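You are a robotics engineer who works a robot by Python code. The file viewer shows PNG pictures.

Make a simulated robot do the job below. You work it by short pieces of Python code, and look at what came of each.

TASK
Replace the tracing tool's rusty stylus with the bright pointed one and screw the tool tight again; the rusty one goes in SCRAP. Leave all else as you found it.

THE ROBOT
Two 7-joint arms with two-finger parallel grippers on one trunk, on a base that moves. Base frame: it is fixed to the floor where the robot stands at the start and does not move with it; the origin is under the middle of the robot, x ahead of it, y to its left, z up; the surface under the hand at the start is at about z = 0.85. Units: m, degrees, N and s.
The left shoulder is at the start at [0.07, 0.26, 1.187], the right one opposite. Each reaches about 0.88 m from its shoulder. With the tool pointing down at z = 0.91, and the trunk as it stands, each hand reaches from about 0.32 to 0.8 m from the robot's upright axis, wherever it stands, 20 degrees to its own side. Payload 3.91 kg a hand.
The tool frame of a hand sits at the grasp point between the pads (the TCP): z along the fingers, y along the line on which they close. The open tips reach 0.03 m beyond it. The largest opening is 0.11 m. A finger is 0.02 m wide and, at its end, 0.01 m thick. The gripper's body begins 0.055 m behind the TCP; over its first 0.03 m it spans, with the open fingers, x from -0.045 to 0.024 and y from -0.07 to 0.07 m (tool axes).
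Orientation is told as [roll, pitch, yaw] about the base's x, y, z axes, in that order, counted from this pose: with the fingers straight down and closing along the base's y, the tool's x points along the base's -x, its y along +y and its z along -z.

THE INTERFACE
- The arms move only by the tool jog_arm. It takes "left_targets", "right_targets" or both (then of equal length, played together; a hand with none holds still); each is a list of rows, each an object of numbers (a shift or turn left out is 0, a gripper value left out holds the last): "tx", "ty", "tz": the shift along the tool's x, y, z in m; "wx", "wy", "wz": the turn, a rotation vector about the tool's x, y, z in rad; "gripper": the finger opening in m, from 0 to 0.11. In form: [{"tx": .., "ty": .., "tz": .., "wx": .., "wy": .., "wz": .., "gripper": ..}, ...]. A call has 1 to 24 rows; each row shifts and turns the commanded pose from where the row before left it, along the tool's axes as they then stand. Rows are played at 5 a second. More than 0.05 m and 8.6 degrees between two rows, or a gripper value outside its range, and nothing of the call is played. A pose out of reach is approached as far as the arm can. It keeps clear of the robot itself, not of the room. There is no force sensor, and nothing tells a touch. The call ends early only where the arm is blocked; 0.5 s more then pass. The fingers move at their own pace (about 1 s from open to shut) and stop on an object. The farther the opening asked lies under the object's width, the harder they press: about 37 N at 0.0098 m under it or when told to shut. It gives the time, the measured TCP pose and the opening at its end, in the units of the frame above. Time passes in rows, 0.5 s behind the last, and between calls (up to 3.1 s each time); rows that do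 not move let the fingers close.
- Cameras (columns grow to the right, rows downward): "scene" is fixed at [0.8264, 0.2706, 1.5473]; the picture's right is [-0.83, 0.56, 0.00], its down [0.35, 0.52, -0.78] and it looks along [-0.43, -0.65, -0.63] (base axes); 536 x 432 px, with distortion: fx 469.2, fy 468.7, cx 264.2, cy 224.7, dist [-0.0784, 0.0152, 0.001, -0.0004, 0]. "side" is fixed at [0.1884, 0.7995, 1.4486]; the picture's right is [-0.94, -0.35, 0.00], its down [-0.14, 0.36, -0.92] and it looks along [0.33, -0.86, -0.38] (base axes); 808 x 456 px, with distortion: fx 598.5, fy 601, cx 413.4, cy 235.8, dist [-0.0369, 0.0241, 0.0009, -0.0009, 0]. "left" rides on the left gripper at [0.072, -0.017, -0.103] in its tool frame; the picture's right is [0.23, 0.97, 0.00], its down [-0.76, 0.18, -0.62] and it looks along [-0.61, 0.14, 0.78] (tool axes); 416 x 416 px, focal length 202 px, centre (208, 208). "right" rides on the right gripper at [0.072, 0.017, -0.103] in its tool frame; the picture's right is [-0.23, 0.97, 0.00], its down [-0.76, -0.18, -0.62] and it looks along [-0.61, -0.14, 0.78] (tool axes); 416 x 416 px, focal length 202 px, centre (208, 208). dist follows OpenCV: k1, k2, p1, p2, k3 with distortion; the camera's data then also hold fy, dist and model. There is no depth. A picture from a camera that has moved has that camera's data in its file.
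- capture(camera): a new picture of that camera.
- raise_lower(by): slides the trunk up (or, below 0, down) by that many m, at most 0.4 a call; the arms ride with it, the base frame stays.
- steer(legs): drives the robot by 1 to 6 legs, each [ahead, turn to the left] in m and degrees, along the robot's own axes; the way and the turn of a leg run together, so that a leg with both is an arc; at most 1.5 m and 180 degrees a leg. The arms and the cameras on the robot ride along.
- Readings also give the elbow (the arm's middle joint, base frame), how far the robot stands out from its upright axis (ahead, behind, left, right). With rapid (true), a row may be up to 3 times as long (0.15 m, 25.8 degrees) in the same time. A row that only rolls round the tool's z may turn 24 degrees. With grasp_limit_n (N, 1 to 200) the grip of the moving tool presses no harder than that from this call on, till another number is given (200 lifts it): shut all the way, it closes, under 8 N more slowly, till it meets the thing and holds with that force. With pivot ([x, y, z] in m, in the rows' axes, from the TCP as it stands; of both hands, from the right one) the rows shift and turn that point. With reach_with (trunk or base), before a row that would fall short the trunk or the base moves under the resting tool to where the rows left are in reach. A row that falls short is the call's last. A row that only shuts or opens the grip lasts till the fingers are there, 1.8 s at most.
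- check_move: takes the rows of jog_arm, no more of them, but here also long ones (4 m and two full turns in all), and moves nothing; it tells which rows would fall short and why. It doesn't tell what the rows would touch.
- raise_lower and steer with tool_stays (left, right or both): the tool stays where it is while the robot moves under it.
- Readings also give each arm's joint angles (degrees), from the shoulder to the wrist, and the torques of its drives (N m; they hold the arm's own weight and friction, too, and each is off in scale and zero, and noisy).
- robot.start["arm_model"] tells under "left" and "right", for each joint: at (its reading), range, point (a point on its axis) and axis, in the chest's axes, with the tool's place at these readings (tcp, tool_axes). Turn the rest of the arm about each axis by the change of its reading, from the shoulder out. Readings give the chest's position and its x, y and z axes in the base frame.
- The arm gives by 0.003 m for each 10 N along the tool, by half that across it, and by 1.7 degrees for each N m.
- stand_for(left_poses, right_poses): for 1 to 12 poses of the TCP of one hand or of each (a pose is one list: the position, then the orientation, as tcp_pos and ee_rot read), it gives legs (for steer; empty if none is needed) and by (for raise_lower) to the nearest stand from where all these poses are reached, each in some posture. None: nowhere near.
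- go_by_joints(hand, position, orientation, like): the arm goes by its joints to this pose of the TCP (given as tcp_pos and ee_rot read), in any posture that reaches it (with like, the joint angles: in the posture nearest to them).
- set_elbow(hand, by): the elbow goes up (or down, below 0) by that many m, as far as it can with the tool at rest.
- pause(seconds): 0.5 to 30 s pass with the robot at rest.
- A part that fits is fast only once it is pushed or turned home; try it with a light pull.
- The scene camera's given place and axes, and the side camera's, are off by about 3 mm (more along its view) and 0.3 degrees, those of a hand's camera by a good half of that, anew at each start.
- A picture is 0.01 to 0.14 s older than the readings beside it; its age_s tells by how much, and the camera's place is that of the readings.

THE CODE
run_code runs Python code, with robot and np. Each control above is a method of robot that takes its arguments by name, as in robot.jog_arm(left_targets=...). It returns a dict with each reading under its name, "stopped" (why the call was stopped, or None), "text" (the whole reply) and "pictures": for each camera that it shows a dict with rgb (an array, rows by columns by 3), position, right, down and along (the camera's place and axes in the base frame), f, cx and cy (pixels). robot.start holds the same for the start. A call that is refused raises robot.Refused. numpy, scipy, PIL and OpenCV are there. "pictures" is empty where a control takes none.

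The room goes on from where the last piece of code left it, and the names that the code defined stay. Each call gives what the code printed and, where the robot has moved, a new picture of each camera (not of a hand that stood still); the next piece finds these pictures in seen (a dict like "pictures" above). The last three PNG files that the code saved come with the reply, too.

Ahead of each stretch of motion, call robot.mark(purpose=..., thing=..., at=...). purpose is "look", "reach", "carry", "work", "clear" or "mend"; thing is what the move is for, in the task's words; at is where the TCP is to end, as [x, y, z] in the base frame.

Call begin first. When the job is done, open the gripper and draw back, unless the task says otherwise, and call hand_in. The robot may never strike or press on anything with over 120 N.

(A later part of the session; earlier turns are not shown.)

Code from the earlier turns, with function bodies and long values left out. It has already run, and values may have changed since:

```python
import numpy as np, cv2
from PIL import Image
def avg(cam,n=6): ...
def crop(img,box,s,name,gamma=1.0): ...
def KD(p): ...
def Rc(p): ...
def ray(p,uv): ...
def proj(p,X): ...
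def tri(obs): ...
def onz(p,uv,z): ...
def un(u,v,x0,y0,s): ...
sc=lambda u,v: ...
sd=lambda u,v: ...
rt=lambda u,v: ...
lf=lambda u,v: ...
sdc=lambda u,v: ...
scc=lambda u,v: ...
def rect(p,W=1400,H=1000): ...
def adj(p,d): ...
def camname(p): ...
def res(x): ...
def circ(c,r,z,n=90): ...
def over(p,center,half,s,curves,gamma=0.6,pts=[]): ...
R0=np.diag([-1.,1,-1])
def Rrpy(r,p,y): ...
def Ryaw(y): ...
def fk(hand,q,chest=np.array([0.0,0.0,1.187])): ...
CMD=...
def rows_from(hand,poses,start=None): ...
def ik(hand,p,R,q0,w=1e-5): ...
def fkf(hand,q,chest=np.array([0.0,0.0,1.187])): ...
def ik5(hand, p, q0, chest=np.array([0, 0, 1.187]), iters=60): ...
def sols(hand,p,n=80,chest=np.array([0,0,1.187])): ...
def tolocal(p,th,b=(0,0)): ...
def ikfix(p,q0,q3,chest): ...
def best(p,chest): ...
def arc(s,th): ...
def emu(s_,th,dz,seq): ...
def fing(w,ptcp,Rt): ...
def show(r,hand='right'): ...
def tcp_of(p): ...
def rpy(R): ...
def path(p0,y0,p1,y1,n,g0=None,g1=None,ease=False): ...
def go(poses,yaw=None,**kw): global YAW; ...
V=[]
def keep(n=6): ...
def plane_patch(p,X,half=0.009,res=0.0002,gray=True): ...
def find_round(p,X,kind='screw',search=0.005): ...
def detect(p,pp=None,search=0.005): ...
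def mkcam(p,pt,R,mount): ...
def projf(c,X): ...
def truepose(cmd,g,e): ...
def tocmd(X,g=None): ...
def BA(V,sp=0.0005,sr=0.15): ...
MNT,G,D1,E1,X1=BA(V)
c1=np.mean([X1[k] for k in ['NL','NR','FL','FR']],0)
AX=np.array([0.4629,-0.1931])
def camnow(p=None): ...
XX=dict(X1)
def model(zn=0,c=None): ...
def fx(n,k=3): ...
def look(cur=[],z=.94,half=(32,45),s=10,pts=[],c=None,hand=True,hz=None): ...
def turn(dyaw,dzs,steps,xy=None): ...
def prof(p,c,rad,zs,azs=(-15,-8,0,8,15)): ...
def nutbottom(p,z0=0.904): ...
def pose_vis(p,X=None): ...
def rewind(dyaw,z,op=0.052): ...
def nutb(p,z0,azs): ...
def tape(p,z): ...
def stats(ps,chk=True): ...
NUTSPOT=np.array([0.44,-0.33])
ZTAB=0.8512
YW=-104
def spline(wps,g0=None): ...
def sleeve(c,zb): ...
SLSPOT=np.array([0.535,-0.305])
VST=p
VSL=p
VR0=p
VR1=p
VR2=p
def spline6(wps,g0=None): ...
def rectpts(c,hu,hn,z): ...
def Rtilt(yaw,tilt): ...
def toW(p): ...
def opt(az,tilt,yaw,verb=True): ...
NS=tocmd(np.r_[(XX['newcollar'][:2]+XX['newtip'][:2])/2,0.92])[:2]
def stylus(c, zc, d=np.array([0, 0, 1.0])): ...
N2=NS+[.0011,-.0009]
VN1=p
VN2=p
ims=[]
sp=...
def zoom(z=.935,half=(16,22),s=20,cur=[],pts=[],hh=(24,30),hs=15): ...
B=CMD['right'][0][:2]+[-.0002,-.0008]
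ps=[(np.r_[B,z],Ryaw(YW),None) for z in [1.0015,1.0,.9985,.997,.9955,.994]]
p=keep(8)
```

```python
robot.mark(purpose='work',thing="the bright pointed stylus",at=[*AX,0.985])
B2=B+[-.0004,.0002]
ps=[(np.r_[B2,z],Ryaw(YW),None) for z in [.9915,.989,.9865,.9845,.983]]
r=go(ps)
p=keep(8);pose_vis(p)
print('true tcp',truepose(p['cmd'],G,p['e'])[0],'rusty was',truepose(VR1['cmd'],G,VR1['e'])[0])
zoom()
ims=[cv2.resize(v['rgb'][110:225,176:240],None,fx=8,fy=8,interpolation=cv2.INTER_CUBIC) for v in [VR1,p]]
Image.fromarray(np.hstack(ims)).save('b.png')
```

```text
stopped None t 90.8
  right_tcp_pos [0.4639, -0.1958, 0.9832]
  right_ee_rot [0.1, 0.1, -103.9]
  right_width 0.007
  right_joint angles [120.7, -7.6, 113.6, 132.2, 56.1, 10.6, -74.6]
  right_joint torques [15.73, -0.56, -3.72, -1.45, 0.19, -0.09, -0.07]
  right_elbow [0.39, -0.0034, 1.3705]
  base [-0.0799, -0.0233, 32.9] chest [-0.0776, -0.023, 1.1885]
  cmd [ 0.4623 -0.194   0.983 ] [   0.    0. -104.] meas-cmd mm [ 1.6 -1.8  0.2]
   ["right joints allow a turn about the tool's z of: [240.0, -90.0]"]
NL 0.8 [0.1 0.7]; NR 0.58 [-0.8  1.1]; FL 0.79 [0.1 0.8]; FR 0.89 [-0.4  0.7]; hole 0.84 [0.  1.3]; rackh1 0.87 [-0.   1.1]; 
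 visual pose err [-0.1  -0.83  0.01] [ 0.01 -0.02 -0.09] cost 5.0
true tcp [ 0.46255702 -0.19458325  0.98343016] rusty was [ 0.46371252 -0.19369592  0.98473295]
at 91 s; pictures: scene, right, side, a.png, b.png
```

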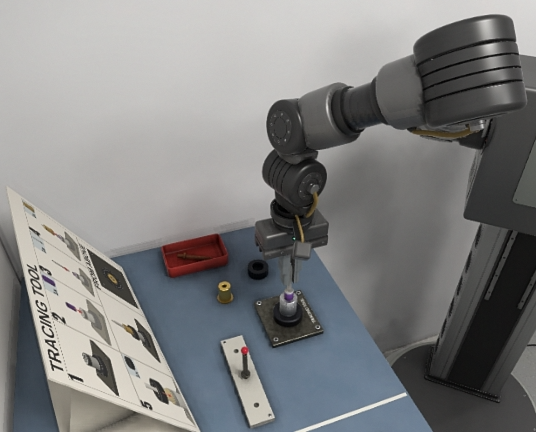

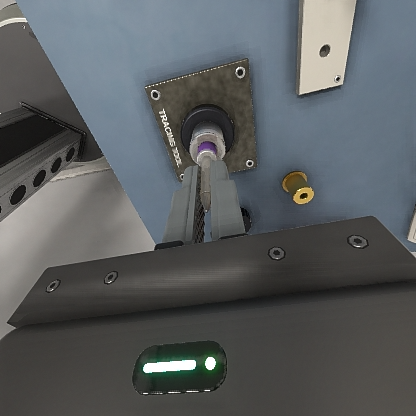

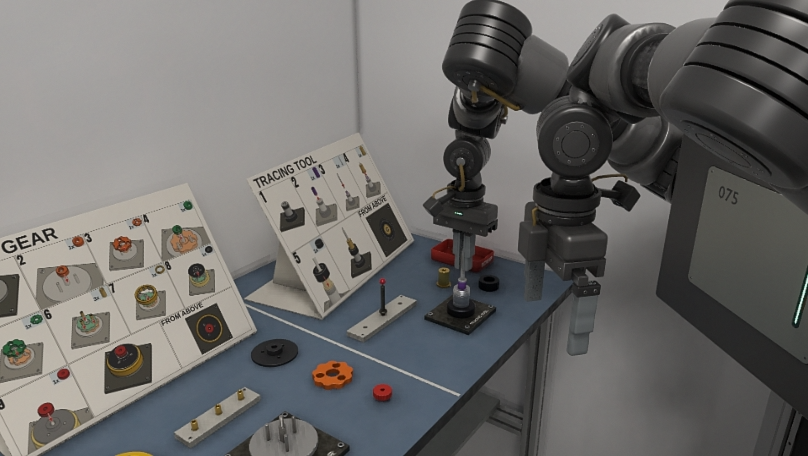

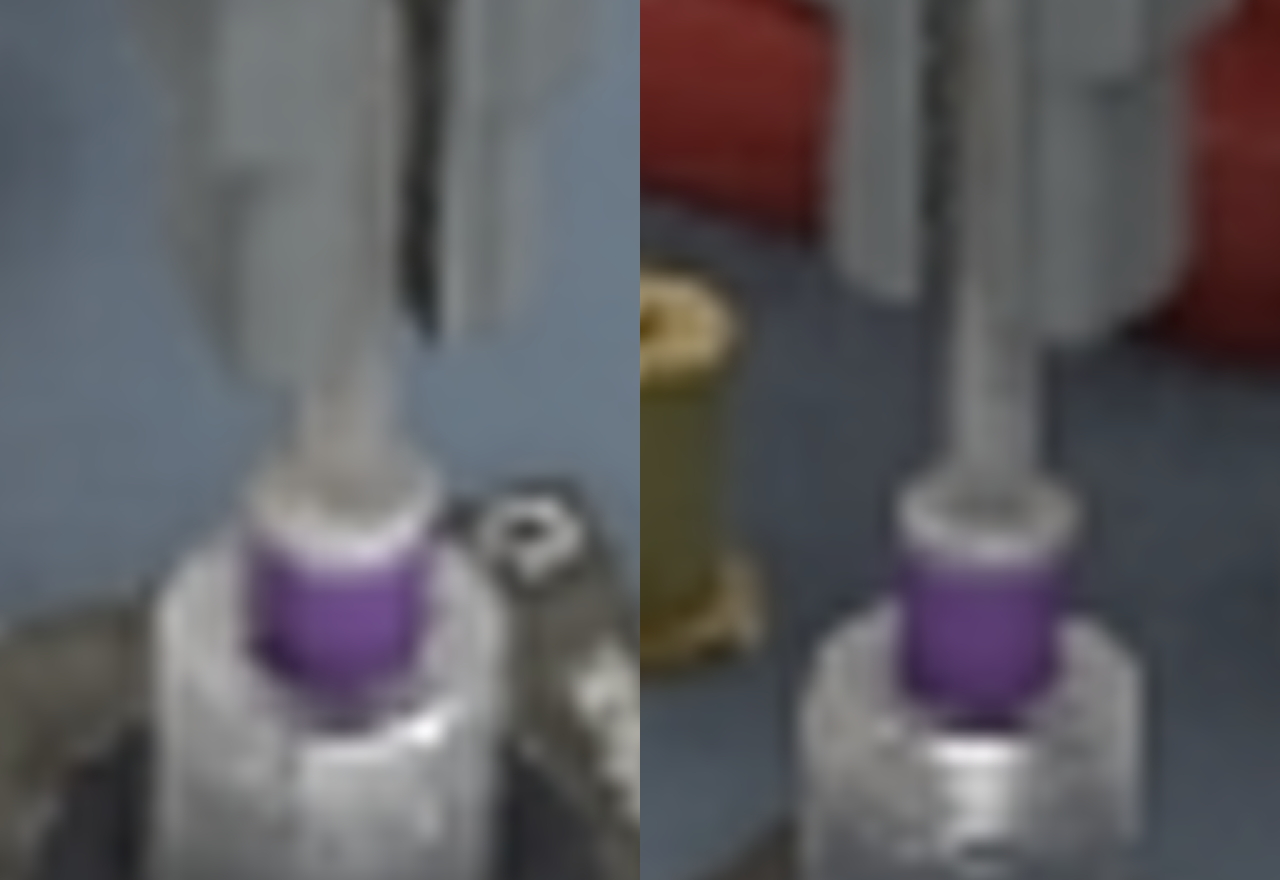

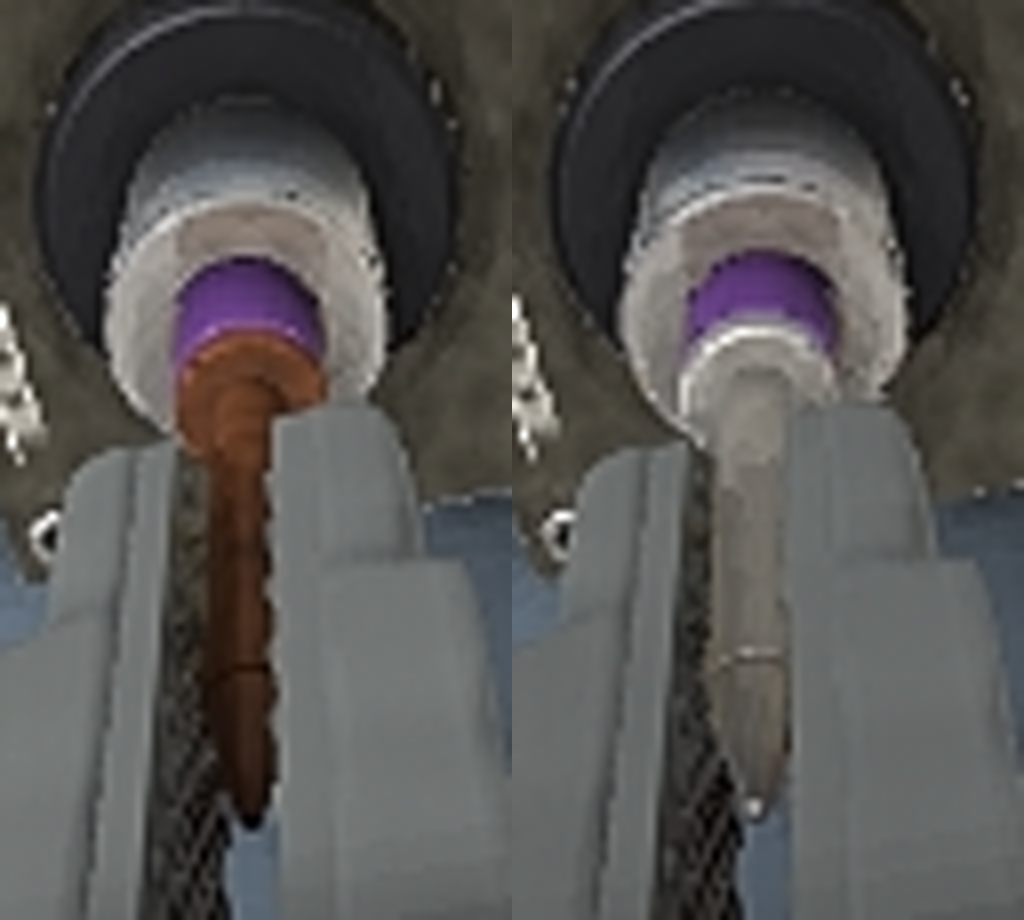

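```python
B3=B2+[.0004,.0003]
r=go([(np.r_[B3,z],Ryaw(YW),None) for z in [.9818,.9805]])
p=keep(8);pose_vis(p)
print('true tcp',truepose(p['cmd'],G,p['e'])[0])
zoom()
ims=[cv2.resize(v['rgb'][110:225,176:240],None,fx=8,fy=8,interpolation=cv2.INTER_CUBIC) for v in [VR1,V[-2],p]]
Image.fromarray(np.hstack(ims)).save('b.png')
```

```text
stopped None t 91.3
  right_tcp_pos [0.4642, -0.1954, 0.9832]
  right_ee_rot [0.0, -0.1, -103.7]
  right_width 0.007
  right_joint angles [120.5, -7.7, 113.7, 131.8, 56.1, 10.7, -74.2]
  right_joint torques [14.05, 0.08, -2.56, -1.02, 0.66, -0.5, 0.01]
  right_elbow [0.3911, -0.002, 1.3683]
  base [-0.0799, -0.0233, 32.9] chest [-0.0781, -0.0223, 1.1885]
  cmd [ 0.4627 -0.1937  0.9805] [   0.    0. -104.] meas-cmd mm [ 1.5 -1.7  2.7]
   ["right joints allow a turn about the tool's z of: [240.0, -90.0]"]
NL 0.83 [1.2 1. ]; NR 0.59 [0.6 2.4]; FL 0.82 [0.2 1.3]; FR 0.87 [0.  2.2]; hole 0.85 [-0.5  2. ]; rackh1 0.86 [-0.7  2.2]; 
 visual pose err [-0.46 -1.04  2.37] [ 0.02 -0.02 -0.13] cost 6.6
true tcp [ 0.46260281 -0.19449875  0.98329408]
at 91 s; pictures: scene, side, a.png, b.png
```

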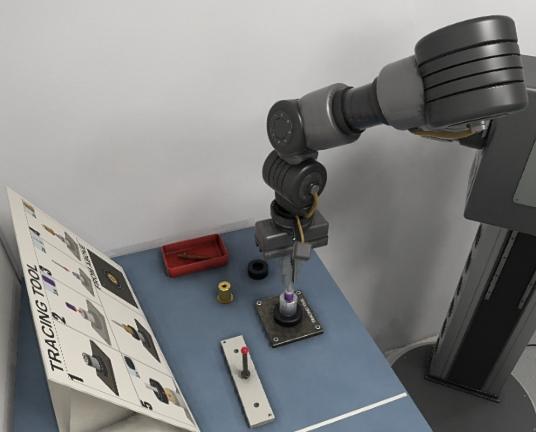

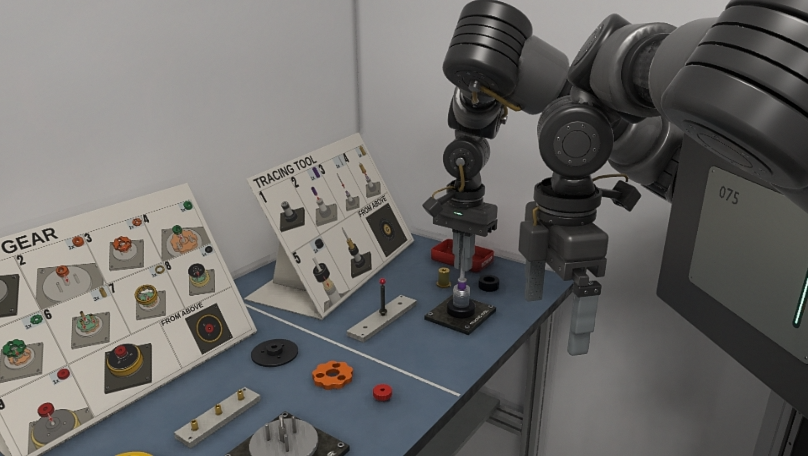

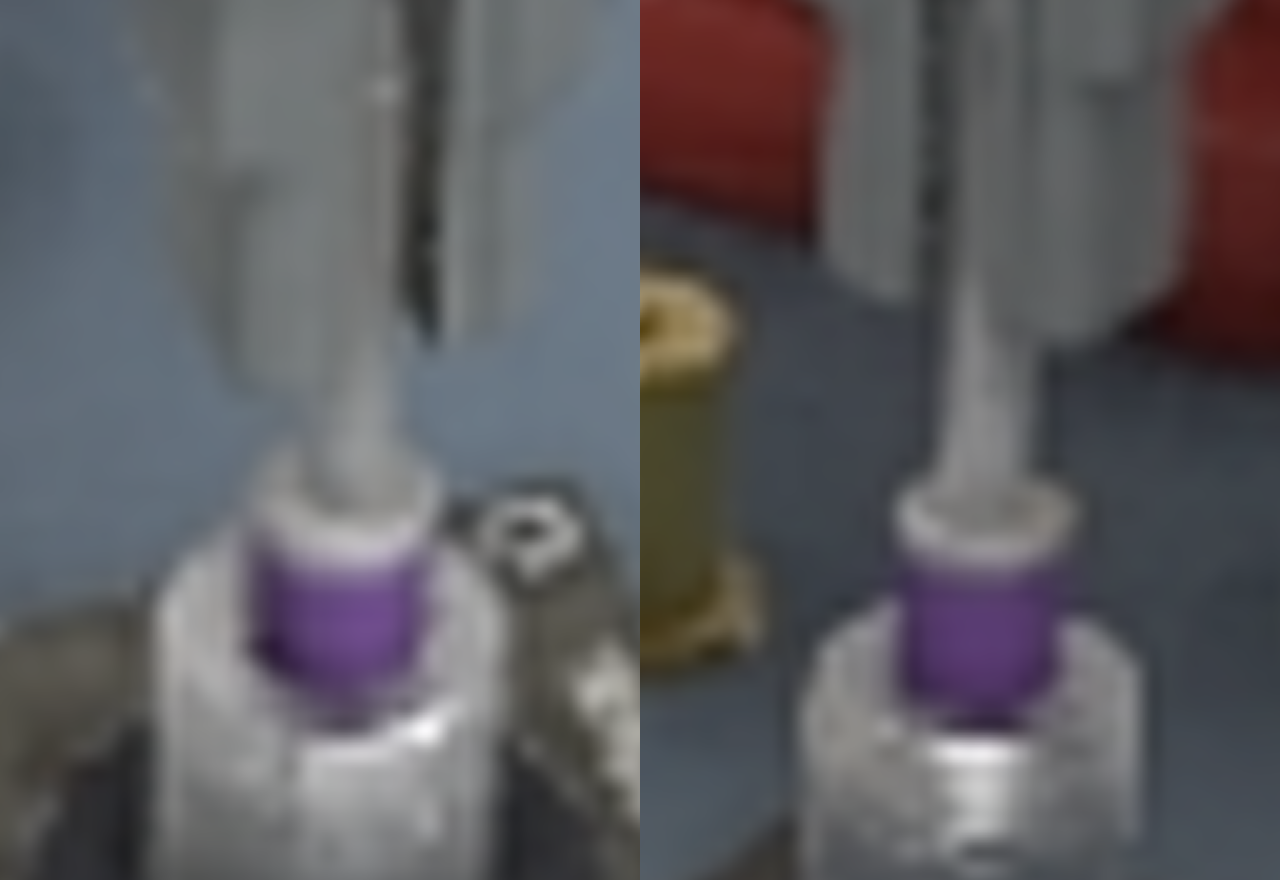

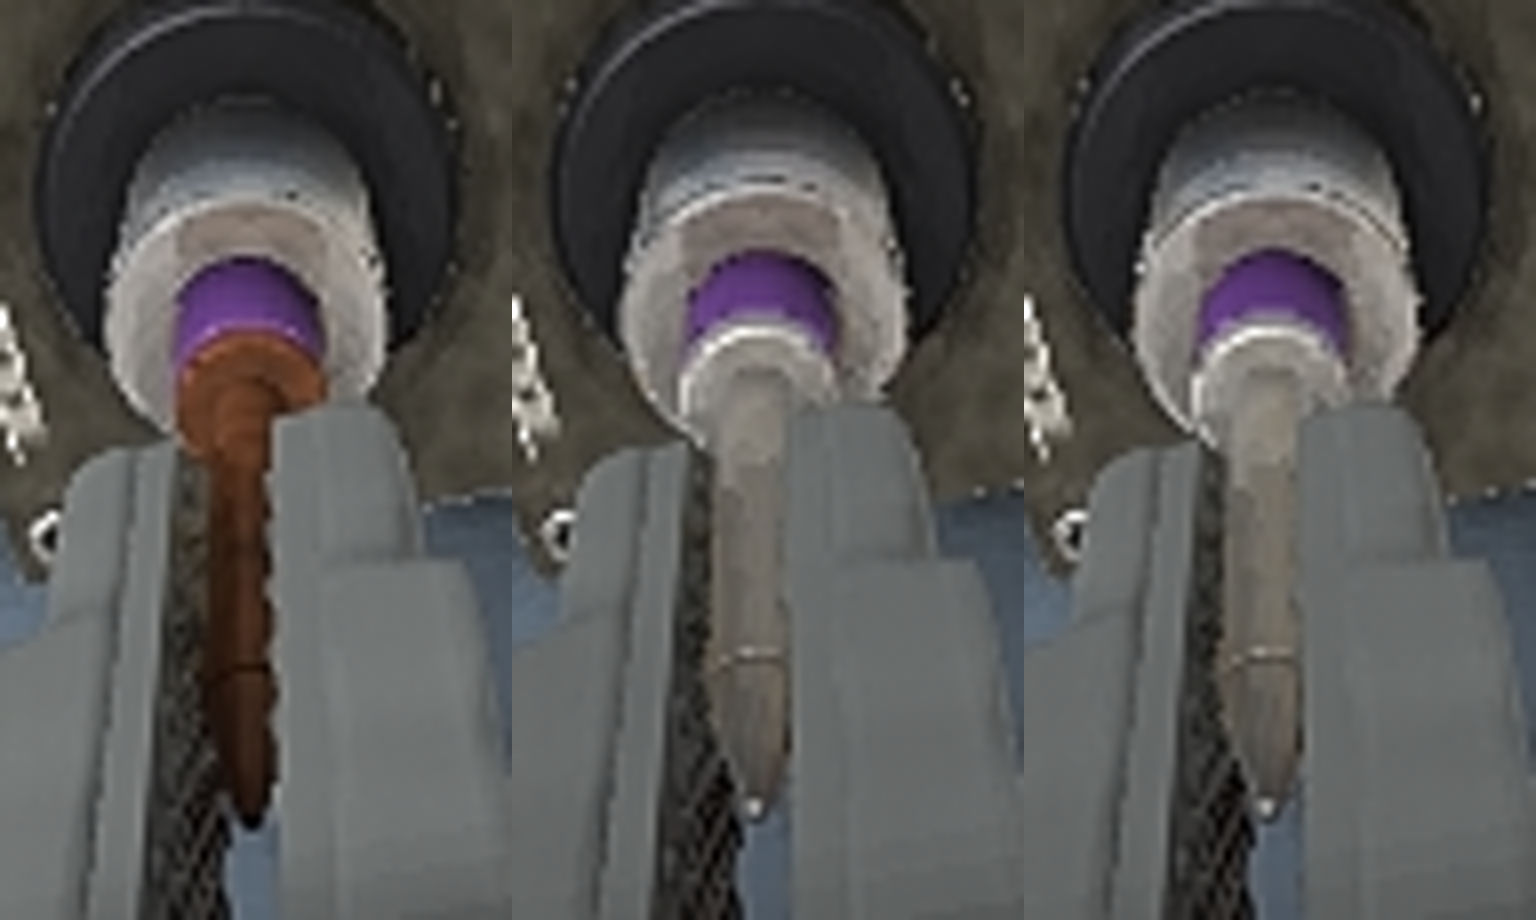

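```python
obs=[]
for v in [VR0,VR2,V[-4],V[-1]]:
    uv,sc_,Y=find_round(v['cam'],np.r_[SLSPOT,0.887],'hole',0.004); print(sc_,Y.round(4)); obs.append((v['cam'],uv))
for n in ['scene','side']:
    q=fx(n,6);uv,sc_,Y=find_round(q,np.r_[SLSPOT,0.887],'hole',0.004); print(n,sc_,Y.round(4)); 
SL=np.mean([onz(c_,uv,0.887) for c_,uv in obs],0)[:2]
cur=sleeve(SL,ZTAB+.003)
NT=NUTSPOT+[.0010,.0003]
cn_=[circ(NT,.0215,ZTAB,40),circ(NT,.0215,ZTAB+.018,40),circ(NT,.0128,ZTAB+.018,30)]
ims=[over(VR2['cam'],np.r_[SL,.87],(22,22),14,cur)[0],over(VSL['cam'],np.r_[SL,.87],(22,22),14,cur)[0]]
ims2=[over(fx('scene',6),np.r_[NT,.86],(22,22),14,cn_)[0],over(fx('side',6),np.r_[NT,.86],(22,22),14,cn_)[0]]
Image.fromarray(np.vstack([np.hstack(ims),np.hstack(ims2)])).save('a.png')
print(SL,tocmd(np.r_[SL,.89]))
```

```text
0.9047954082489014 [ 0.5347 -0.3045  0.887 ]
0.8882062435150146 [ 0.535  -0.3044  0.887 ]
0.8869429230690002 [ 0.5349 -0.3045  0.887 ]
0.8679067492485046 [ 0.5346 -0.3044  0.887 ]
scene 0.9118767380714417 [ 0.5353 -0.3042  0.887 ]
side 0.8450704216957092 [ 0.5355 -0.3036  0.887 ]
[ 0.53478245 -0.30444886] [ 0.53432916 -0.30466393  0.88947204]
at 91 s; pictures: a.png
```

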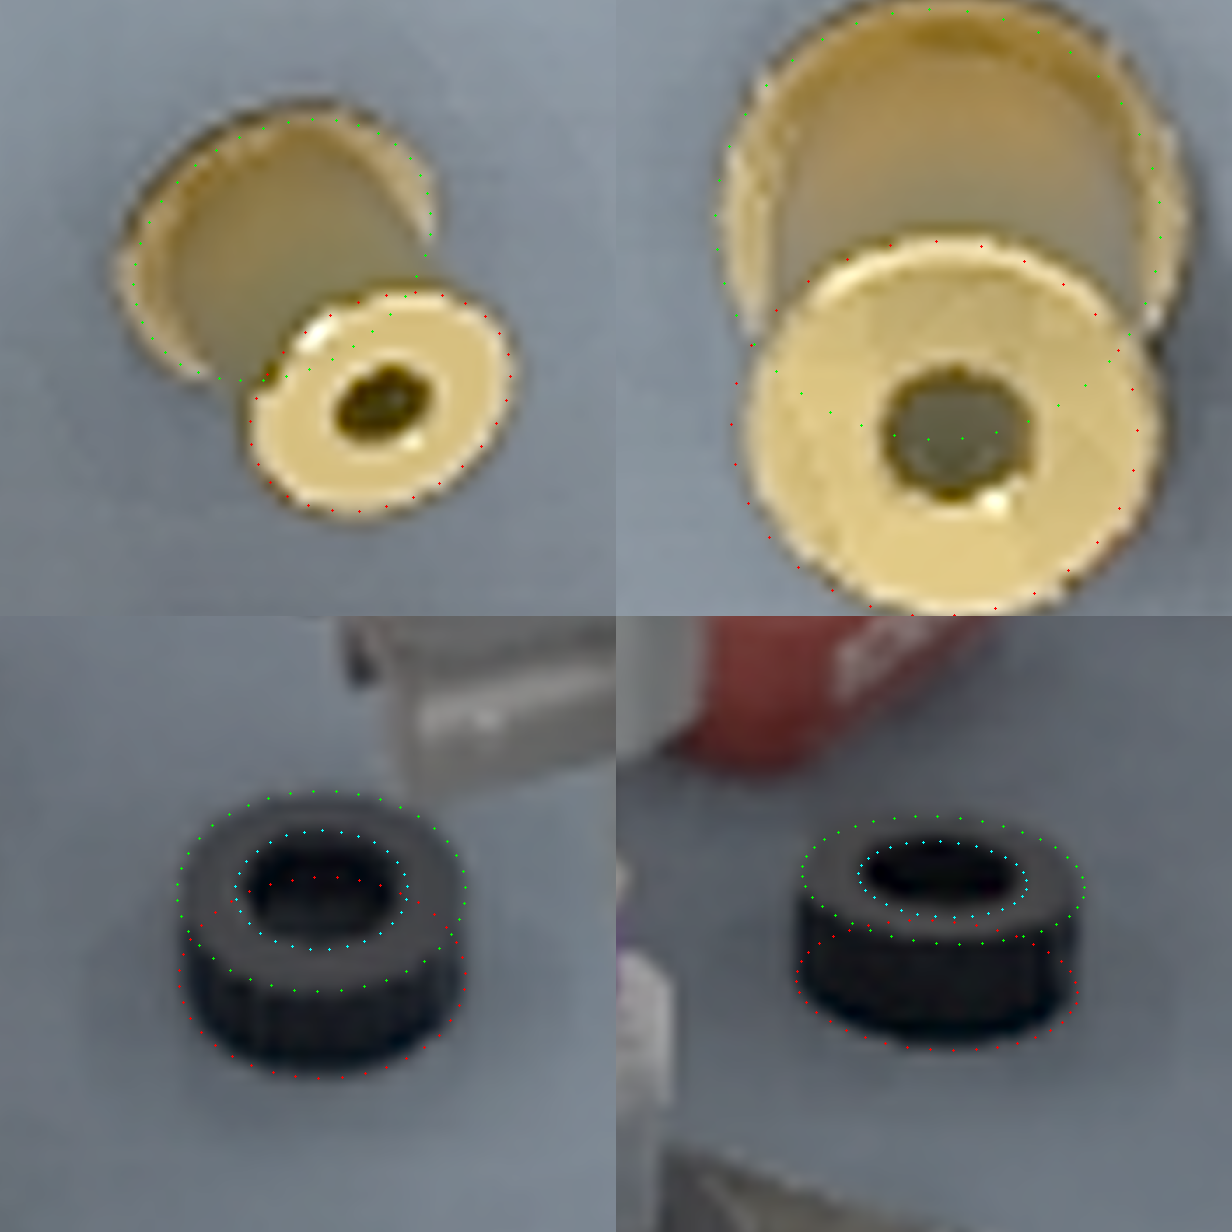

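```python
robot.mark(purpose='clear',thing="the bright pointed stylus",at=[AX[0]-.006,AX[1]-.035,0.995])
ps=[(np.r_[B3,.9832],Ryaw(YW),None),(np.r_[B3,.9832],Ryaw(YW),0.036),(np.r_[B3+[-.001,-.005],.986],Ryaw(YW),0.04),(np.r_[B3+[-.003,-.018],.991],Ryaw(YW),0.04),(np.r_[B3+[-.004,-.035],.994],Ryaw(YW),0.04)]
r=go(ps)
p=keep(8);pose_vis(p);VT=p
look([],z=.96,pts=[XX['tip']])
SLC=tocmd(np.r_[SL,.89])[:2]
robot.mark(purpose='reach',thing="the tracing tool's brass sleeve",at=[*SLC,0.894])
sp=spline([(4,np.r_[SLC+[-.015,.012],0.965],YW,0.04),(2,np.r_[SLC,0.93],YW,0.04),(4,np.r_[SLC,0.8945],YW,0.036)])
stats(sp)
r=go(sp)
p=keep(6);pose_vis(p)
ims=[cv2.resize(v['rgb'][135:225,166:250],None,fx=8,fy=8,interpolation=cv2.INTER_CUBIC) for v in [VST,p]]
Image.fromarray(np.hstack(ims)).save('c.png')
```

```text
stopped None t 93.2
  right_tcp_pos [0.4597, -0.2288, 0.9917]
  right_ee_rot [0.0, -0.1, -103.7]
  right_width 0.0398
  right_joint angles [122.6, -3.1, 111.0, 132.7, 54.5, 12.0, -80.6]
  right_joint torques [15.82, -2.0, -4.11, -1.88, 0.22, -0.12, 0.04]
  right_elbow [0.4005, -0.0338, 1.3829]
  base [-0.0799, -0.0233, 32.9] chest [-0.0774, -0.0228, 1.1869]
  cmd [ 0.4587 -0.2287  0.994 ] [   0.    0. -104.] meas-cmd mm [ 1.  -0.1 -2.3]
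   ["right joints allow a turn about the tool's z of: [250.0, -90.0]"]
NL 0.76 [-0.1  0.1]; NR 0.87 [-0.5 -0.2]; FL 0.8 [0.2 0.1]; FR 0.84 [-0.3 -0.3]; rackh1 0.91 [0.5 0.3]; 
 visual pose err [-0.04 -0.19 -1.1 ] [ 0.04  0.01 -0.06] cost 3.6
n 10 max step 0.0309 max turn 0.0
every row is in reach
stopped None t 95.6
  right_tcp_pos [0.5367, -0.3034, 0.894]
  right_ee_rot [0.2, 0.0, -103.8]
  right_width 0.0359
  right_joint angles [109.5, 14.4, 117.9, 110.5, 53.1, 6.8, -75.8]
  right_joint torques [17.06, -3.26, -4.74, -1.11, 0.18, -0.28, -0.09]
  right_elbow [0.4762, -0.1152, 1.2946]
  base [-0.0799, -0.0233, 32.9] chest [-0.0773, -0.0226, 1.1865]
  cmd [ 0.5343 -0.3047  0.8945] [   0.    0. -104.] meas-cmd mm [ 2.4  1.3 -0.5]
   ["right joints allow a turn about the tool's z of: [260.0, -100.0]"]
FR 0.85 [-1.2 -1.3]; 
 visual pose err [ 0.84  1.2  -0.57] [ 0.   -0.   -0.01] cost 0.3
at 96 s; pictures: scene, right, side, a.png, b.png, c.png
```

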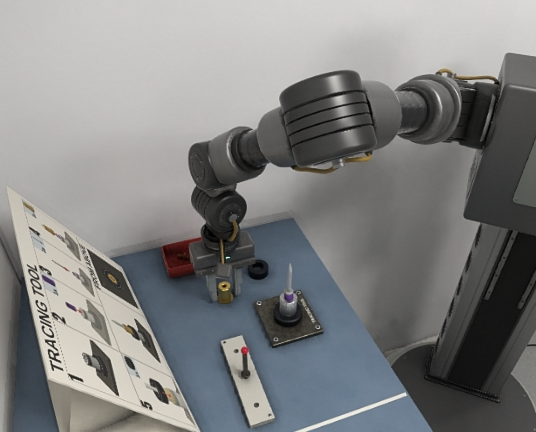

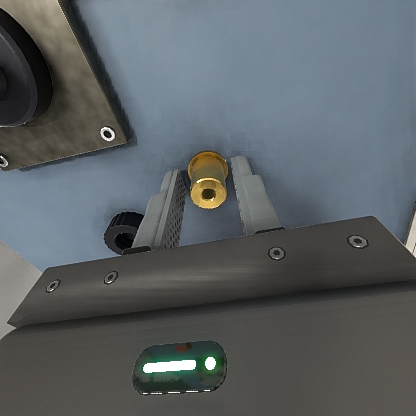

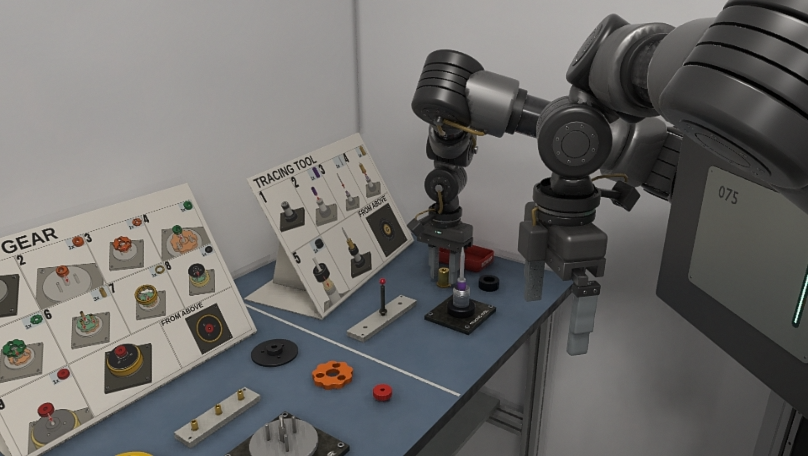

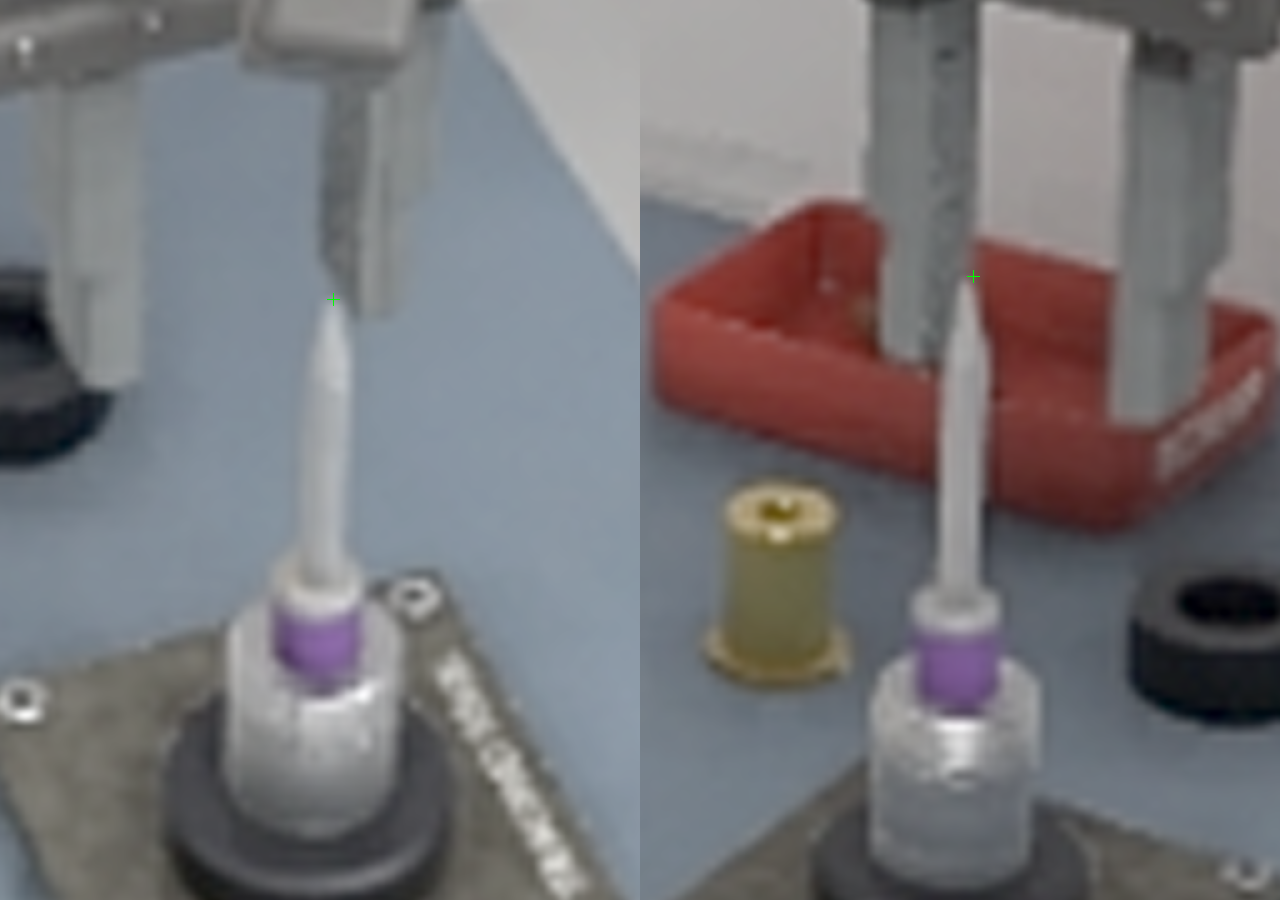

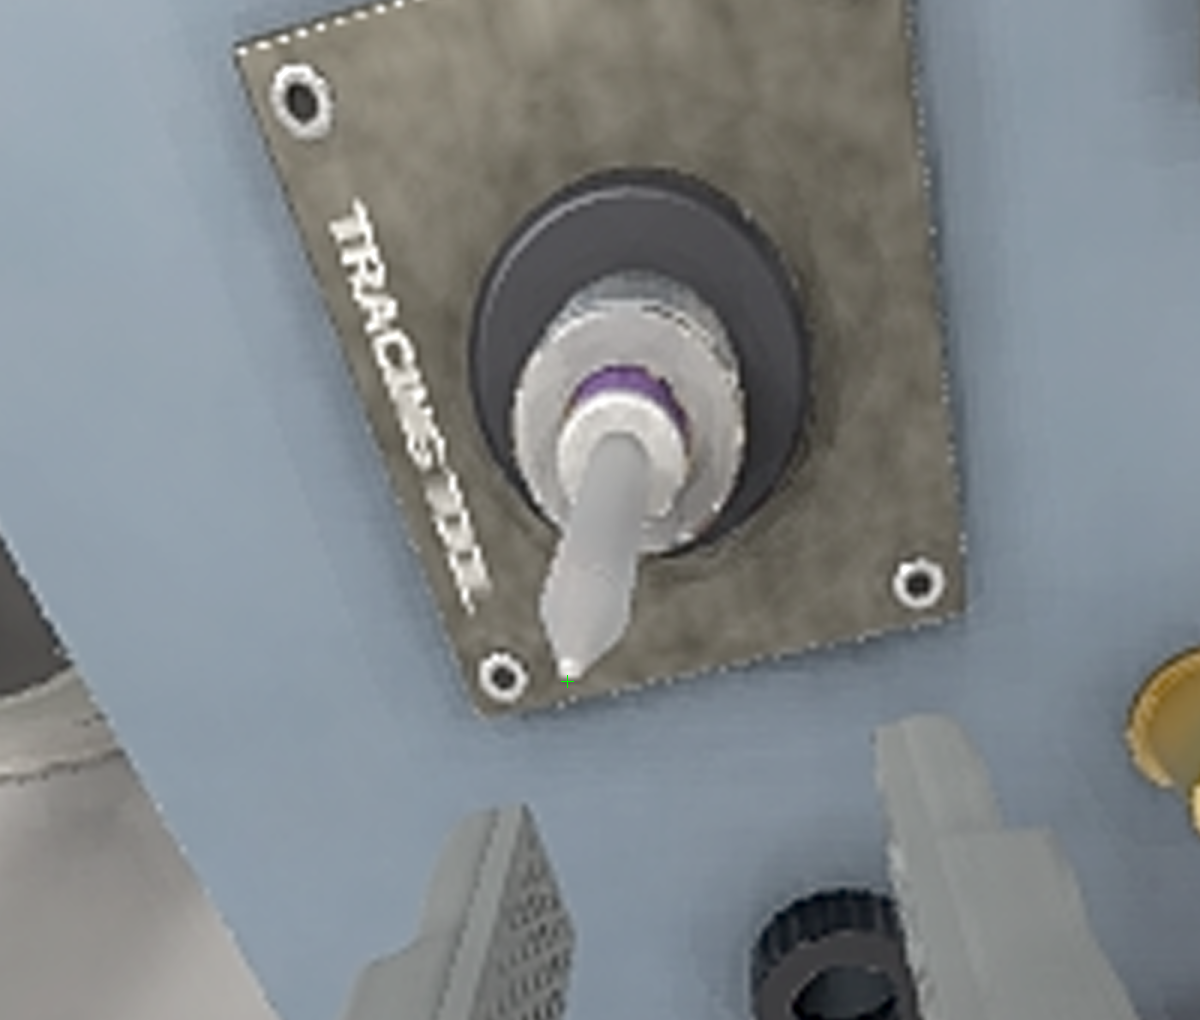

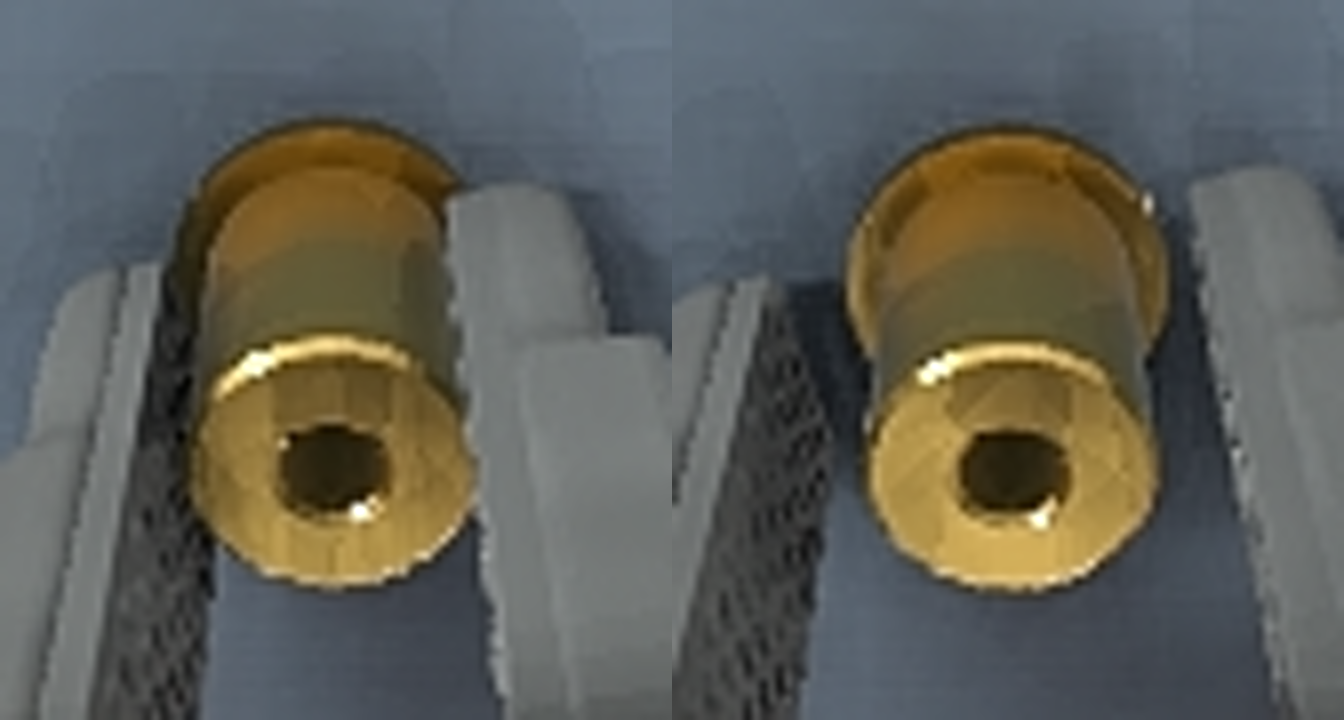

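```python
r=go([(CMD['right'][0].copy(),Ryaw(YW),0.0)])
robot.mark(purpose='carry',thing="the tracing tool's brass sleeve",at=[*AX,0.956])
B=AX+[-.0005,-.0003]
sp=spline([(2,np.r_[SLC,0.92],YW,None),(4,np.r_[AX+[.036,-.056],1.045],YW,None),(3,np.r_[B+[.002,-.003],1.06],YW,None),(2,np.r_[B,1.05],YW,None),(3,np.r_[B,1.034],YW,None)])
stats(sp)
print([tuple(pp.round(3).tolist()) for pp,RR,_ in sp])
r=go(sp)
p=keep(8);pose_vis(p)
def inhand(p,ztool,kind='hole'):
    c=mkcam(p,np.array([0,0,1.]),R0,MNT)   # hand placed at (0,0,1), yaw 0
    uv,sc_,Y=find_round(c,np.array([0,0,1-ztool]),kind,0.004)
    return (R0.T@(Y-[0,0,1]))*1e3,sc_
print('in hand now',inhand(p,0.0072),'before',inhand(VST,0.0072))
pt,R=truepose(p['cmd'],G,p['e']);print('true tcp',pt)
look([],z=1.0,pts=[XX['tip']])
```

```text
stopped None t 96.2
  right_tcp_pos [0.5362, -0.3037, 0.8948]
  right_ee_rot [0.2, 0.0, -103.8]
  right_width 0.0236
  right_joint angles [109.6, 14.4, 117.8, 110.5, 53.2, 6.9, -75.8]
  right_joint torques [16.67, -2.08, -4.67, -1.06, 0.28, -0.05, -0.04]
  right_elbow [0.4762, -0.1152, 1.2946]
  base [-0.0799, -0.0233, 32.9] chest [-0.0775, -0.0225, 1.1865]
  cmd [ 0.5343 -0.3047  0.8945] [   0.    0. -104.] meas-cmd mm [1.9 1.  0.3]
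   ["right joints allow a turn about the tool's z of: [260.0, -100.0]"]
n 14 max step 0.0428 max turn 0.0
every row is in reach
[(0.534, -0.305, 0.903), (0.534, -0.305, 0.92), (0.531, -0.299, 0.948), (0.522, -0.285, 0.987), (0.51, -0.267, 1.024), (0.499, -0.249, 1.045), (0.486, -0.229, 1.053), (0.472, -0.208, 1.058), (0.464, -0.196, 1.06), (0.463, -0.194, 1.056), (0.462, -0.193, 1.05), (0.462, -0.193, 1.044), (0.462, -0.193, 1.037), (0.462, -0.193, 1.034)]
stopped None t 99.3
  right_tcp_pos [0.4644, -0.1942, 1.0327]
  right_ee_rot [0.2, 0.0, -103.8]
  right_width 0.0234
  right_joint angles [126.4, -10.5, 108.8, 131.9, 57.5, 19.0, -74.3]
  right_joint torques [16.16, -0.6, -4.63, -2.27, 0.18, -0.23, -0.1]
  right_elbow [0.363, -0.0004, 1.4016]
  base [-0.0799, -0.0233, 32.9] chest [-0.0779, -0.0225, 1.1865]
  cmd [ 0.4624 -0.1934  1.034 ] [   0.    0. -104.] meas-cmd mm [ 2.  -0.8 -1.3]
   ["right joints allow a turn about the tool's z of: [240.0, -90.0]"]
NL 0.75 [-0.8  0.2]; NR 0.9 [-1.4 -0.2]; FL 0.82 [-0.7  0.2]; FR 0.93 [-1.  -0.3]; hole 0.83 [-0.3  0.5]; rackh1 0.93 [-0.4  0.4]; 
 visual pose err [ 0.56 -0.52 -1.33] [ 0.03 -0.06 -0.06] cost 4.0
in hand now (array([-0.58585551, -0.06820562,  7.2       ]), 0.6917780041694641) before (array([-0.35107439, -0.10229824,  7.2       ]), 0.708558976650238)
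true tcp [ 0.46330824 -0.193637    1.0330917 ]
at 99 s; pictures: scene, right, side, a.png, b.png
```

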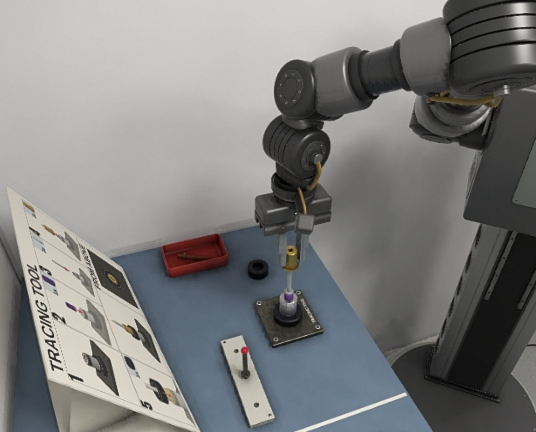

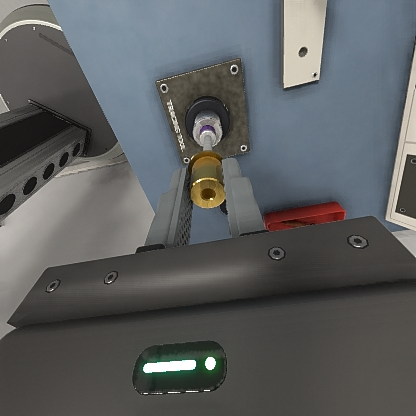

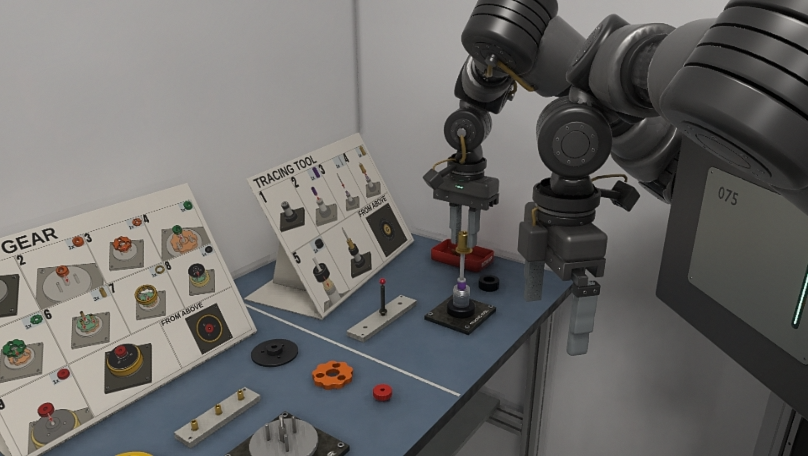

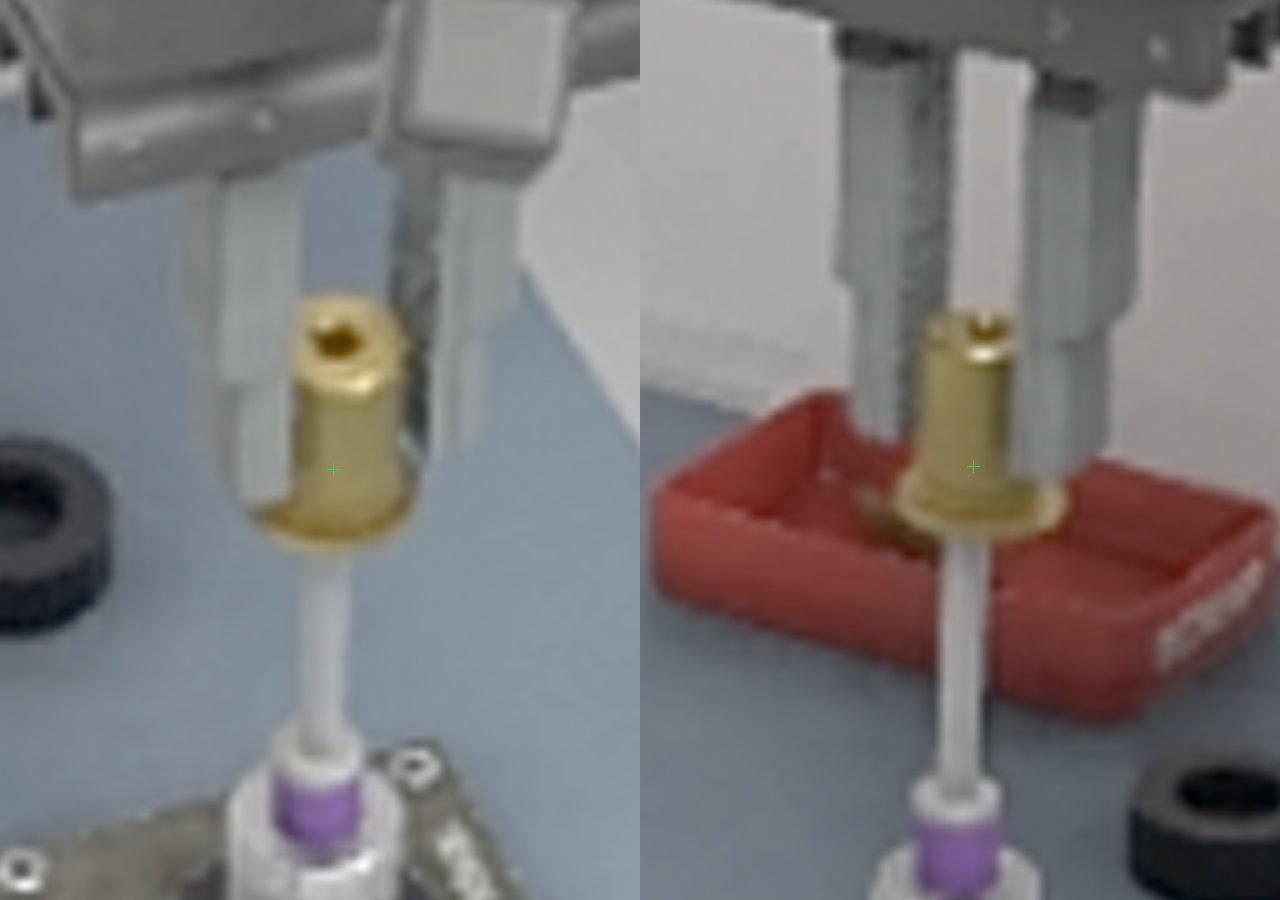

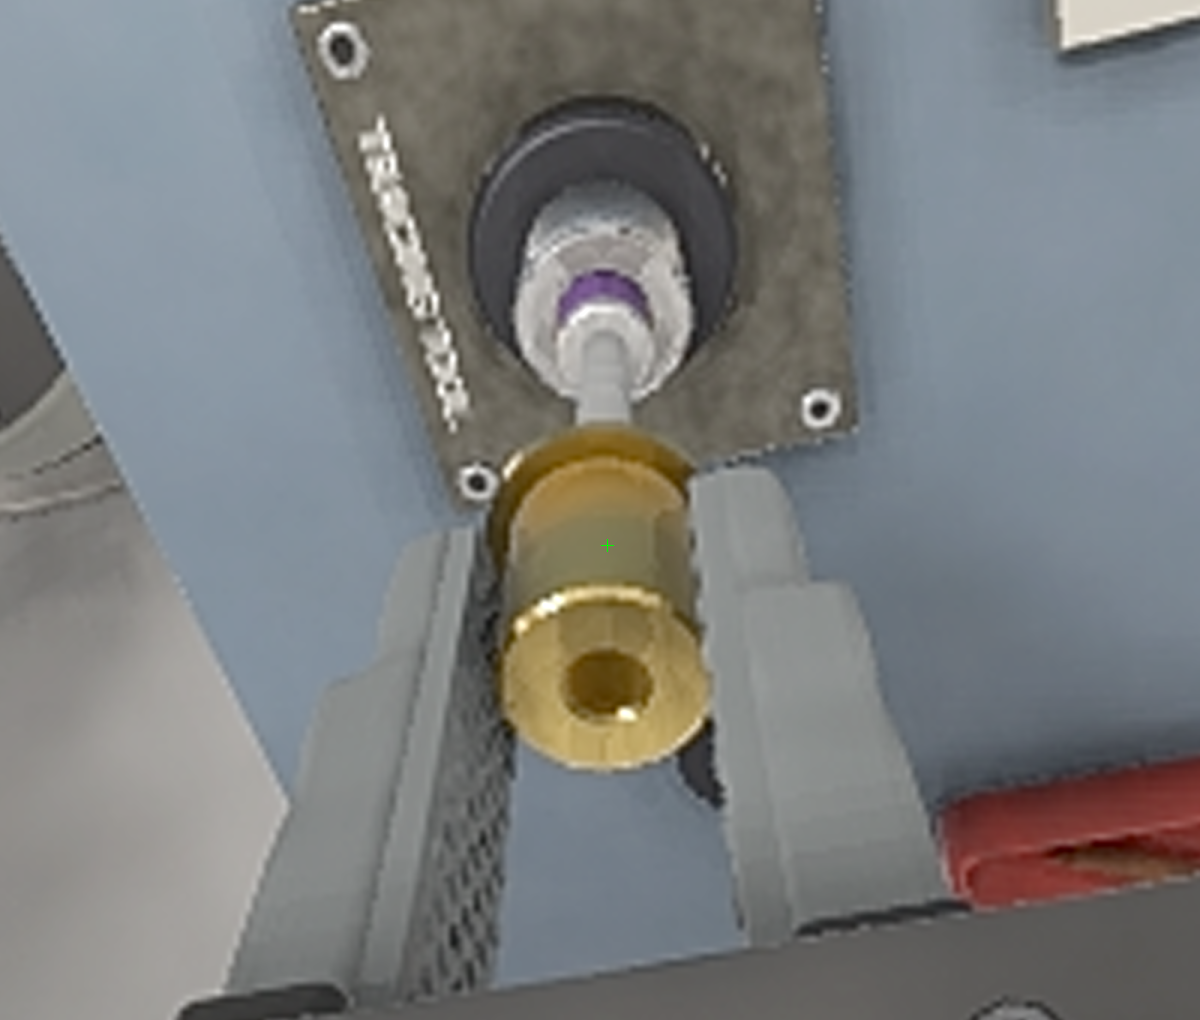

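```python
cs_=pt+R@np.array([-.00058,-.00007,0.0072])
print(cs_)
cur=[circ(cs_,.012,cs_[2],30),circ(cs_,.0155,cs_[2]-.033,40),circ(c1,.008,.9305,24),circ(c1,.004,.975,12),circ(c1,.004,.955,12)]
zoom(z=.98,half=(18,34),s=16,cur=cur,hh=(28,46),hs=12)
```

```text
[ 0.463109   -0.19418468  1.02589158]
at 99 s; pictures: a.png, b.png
```

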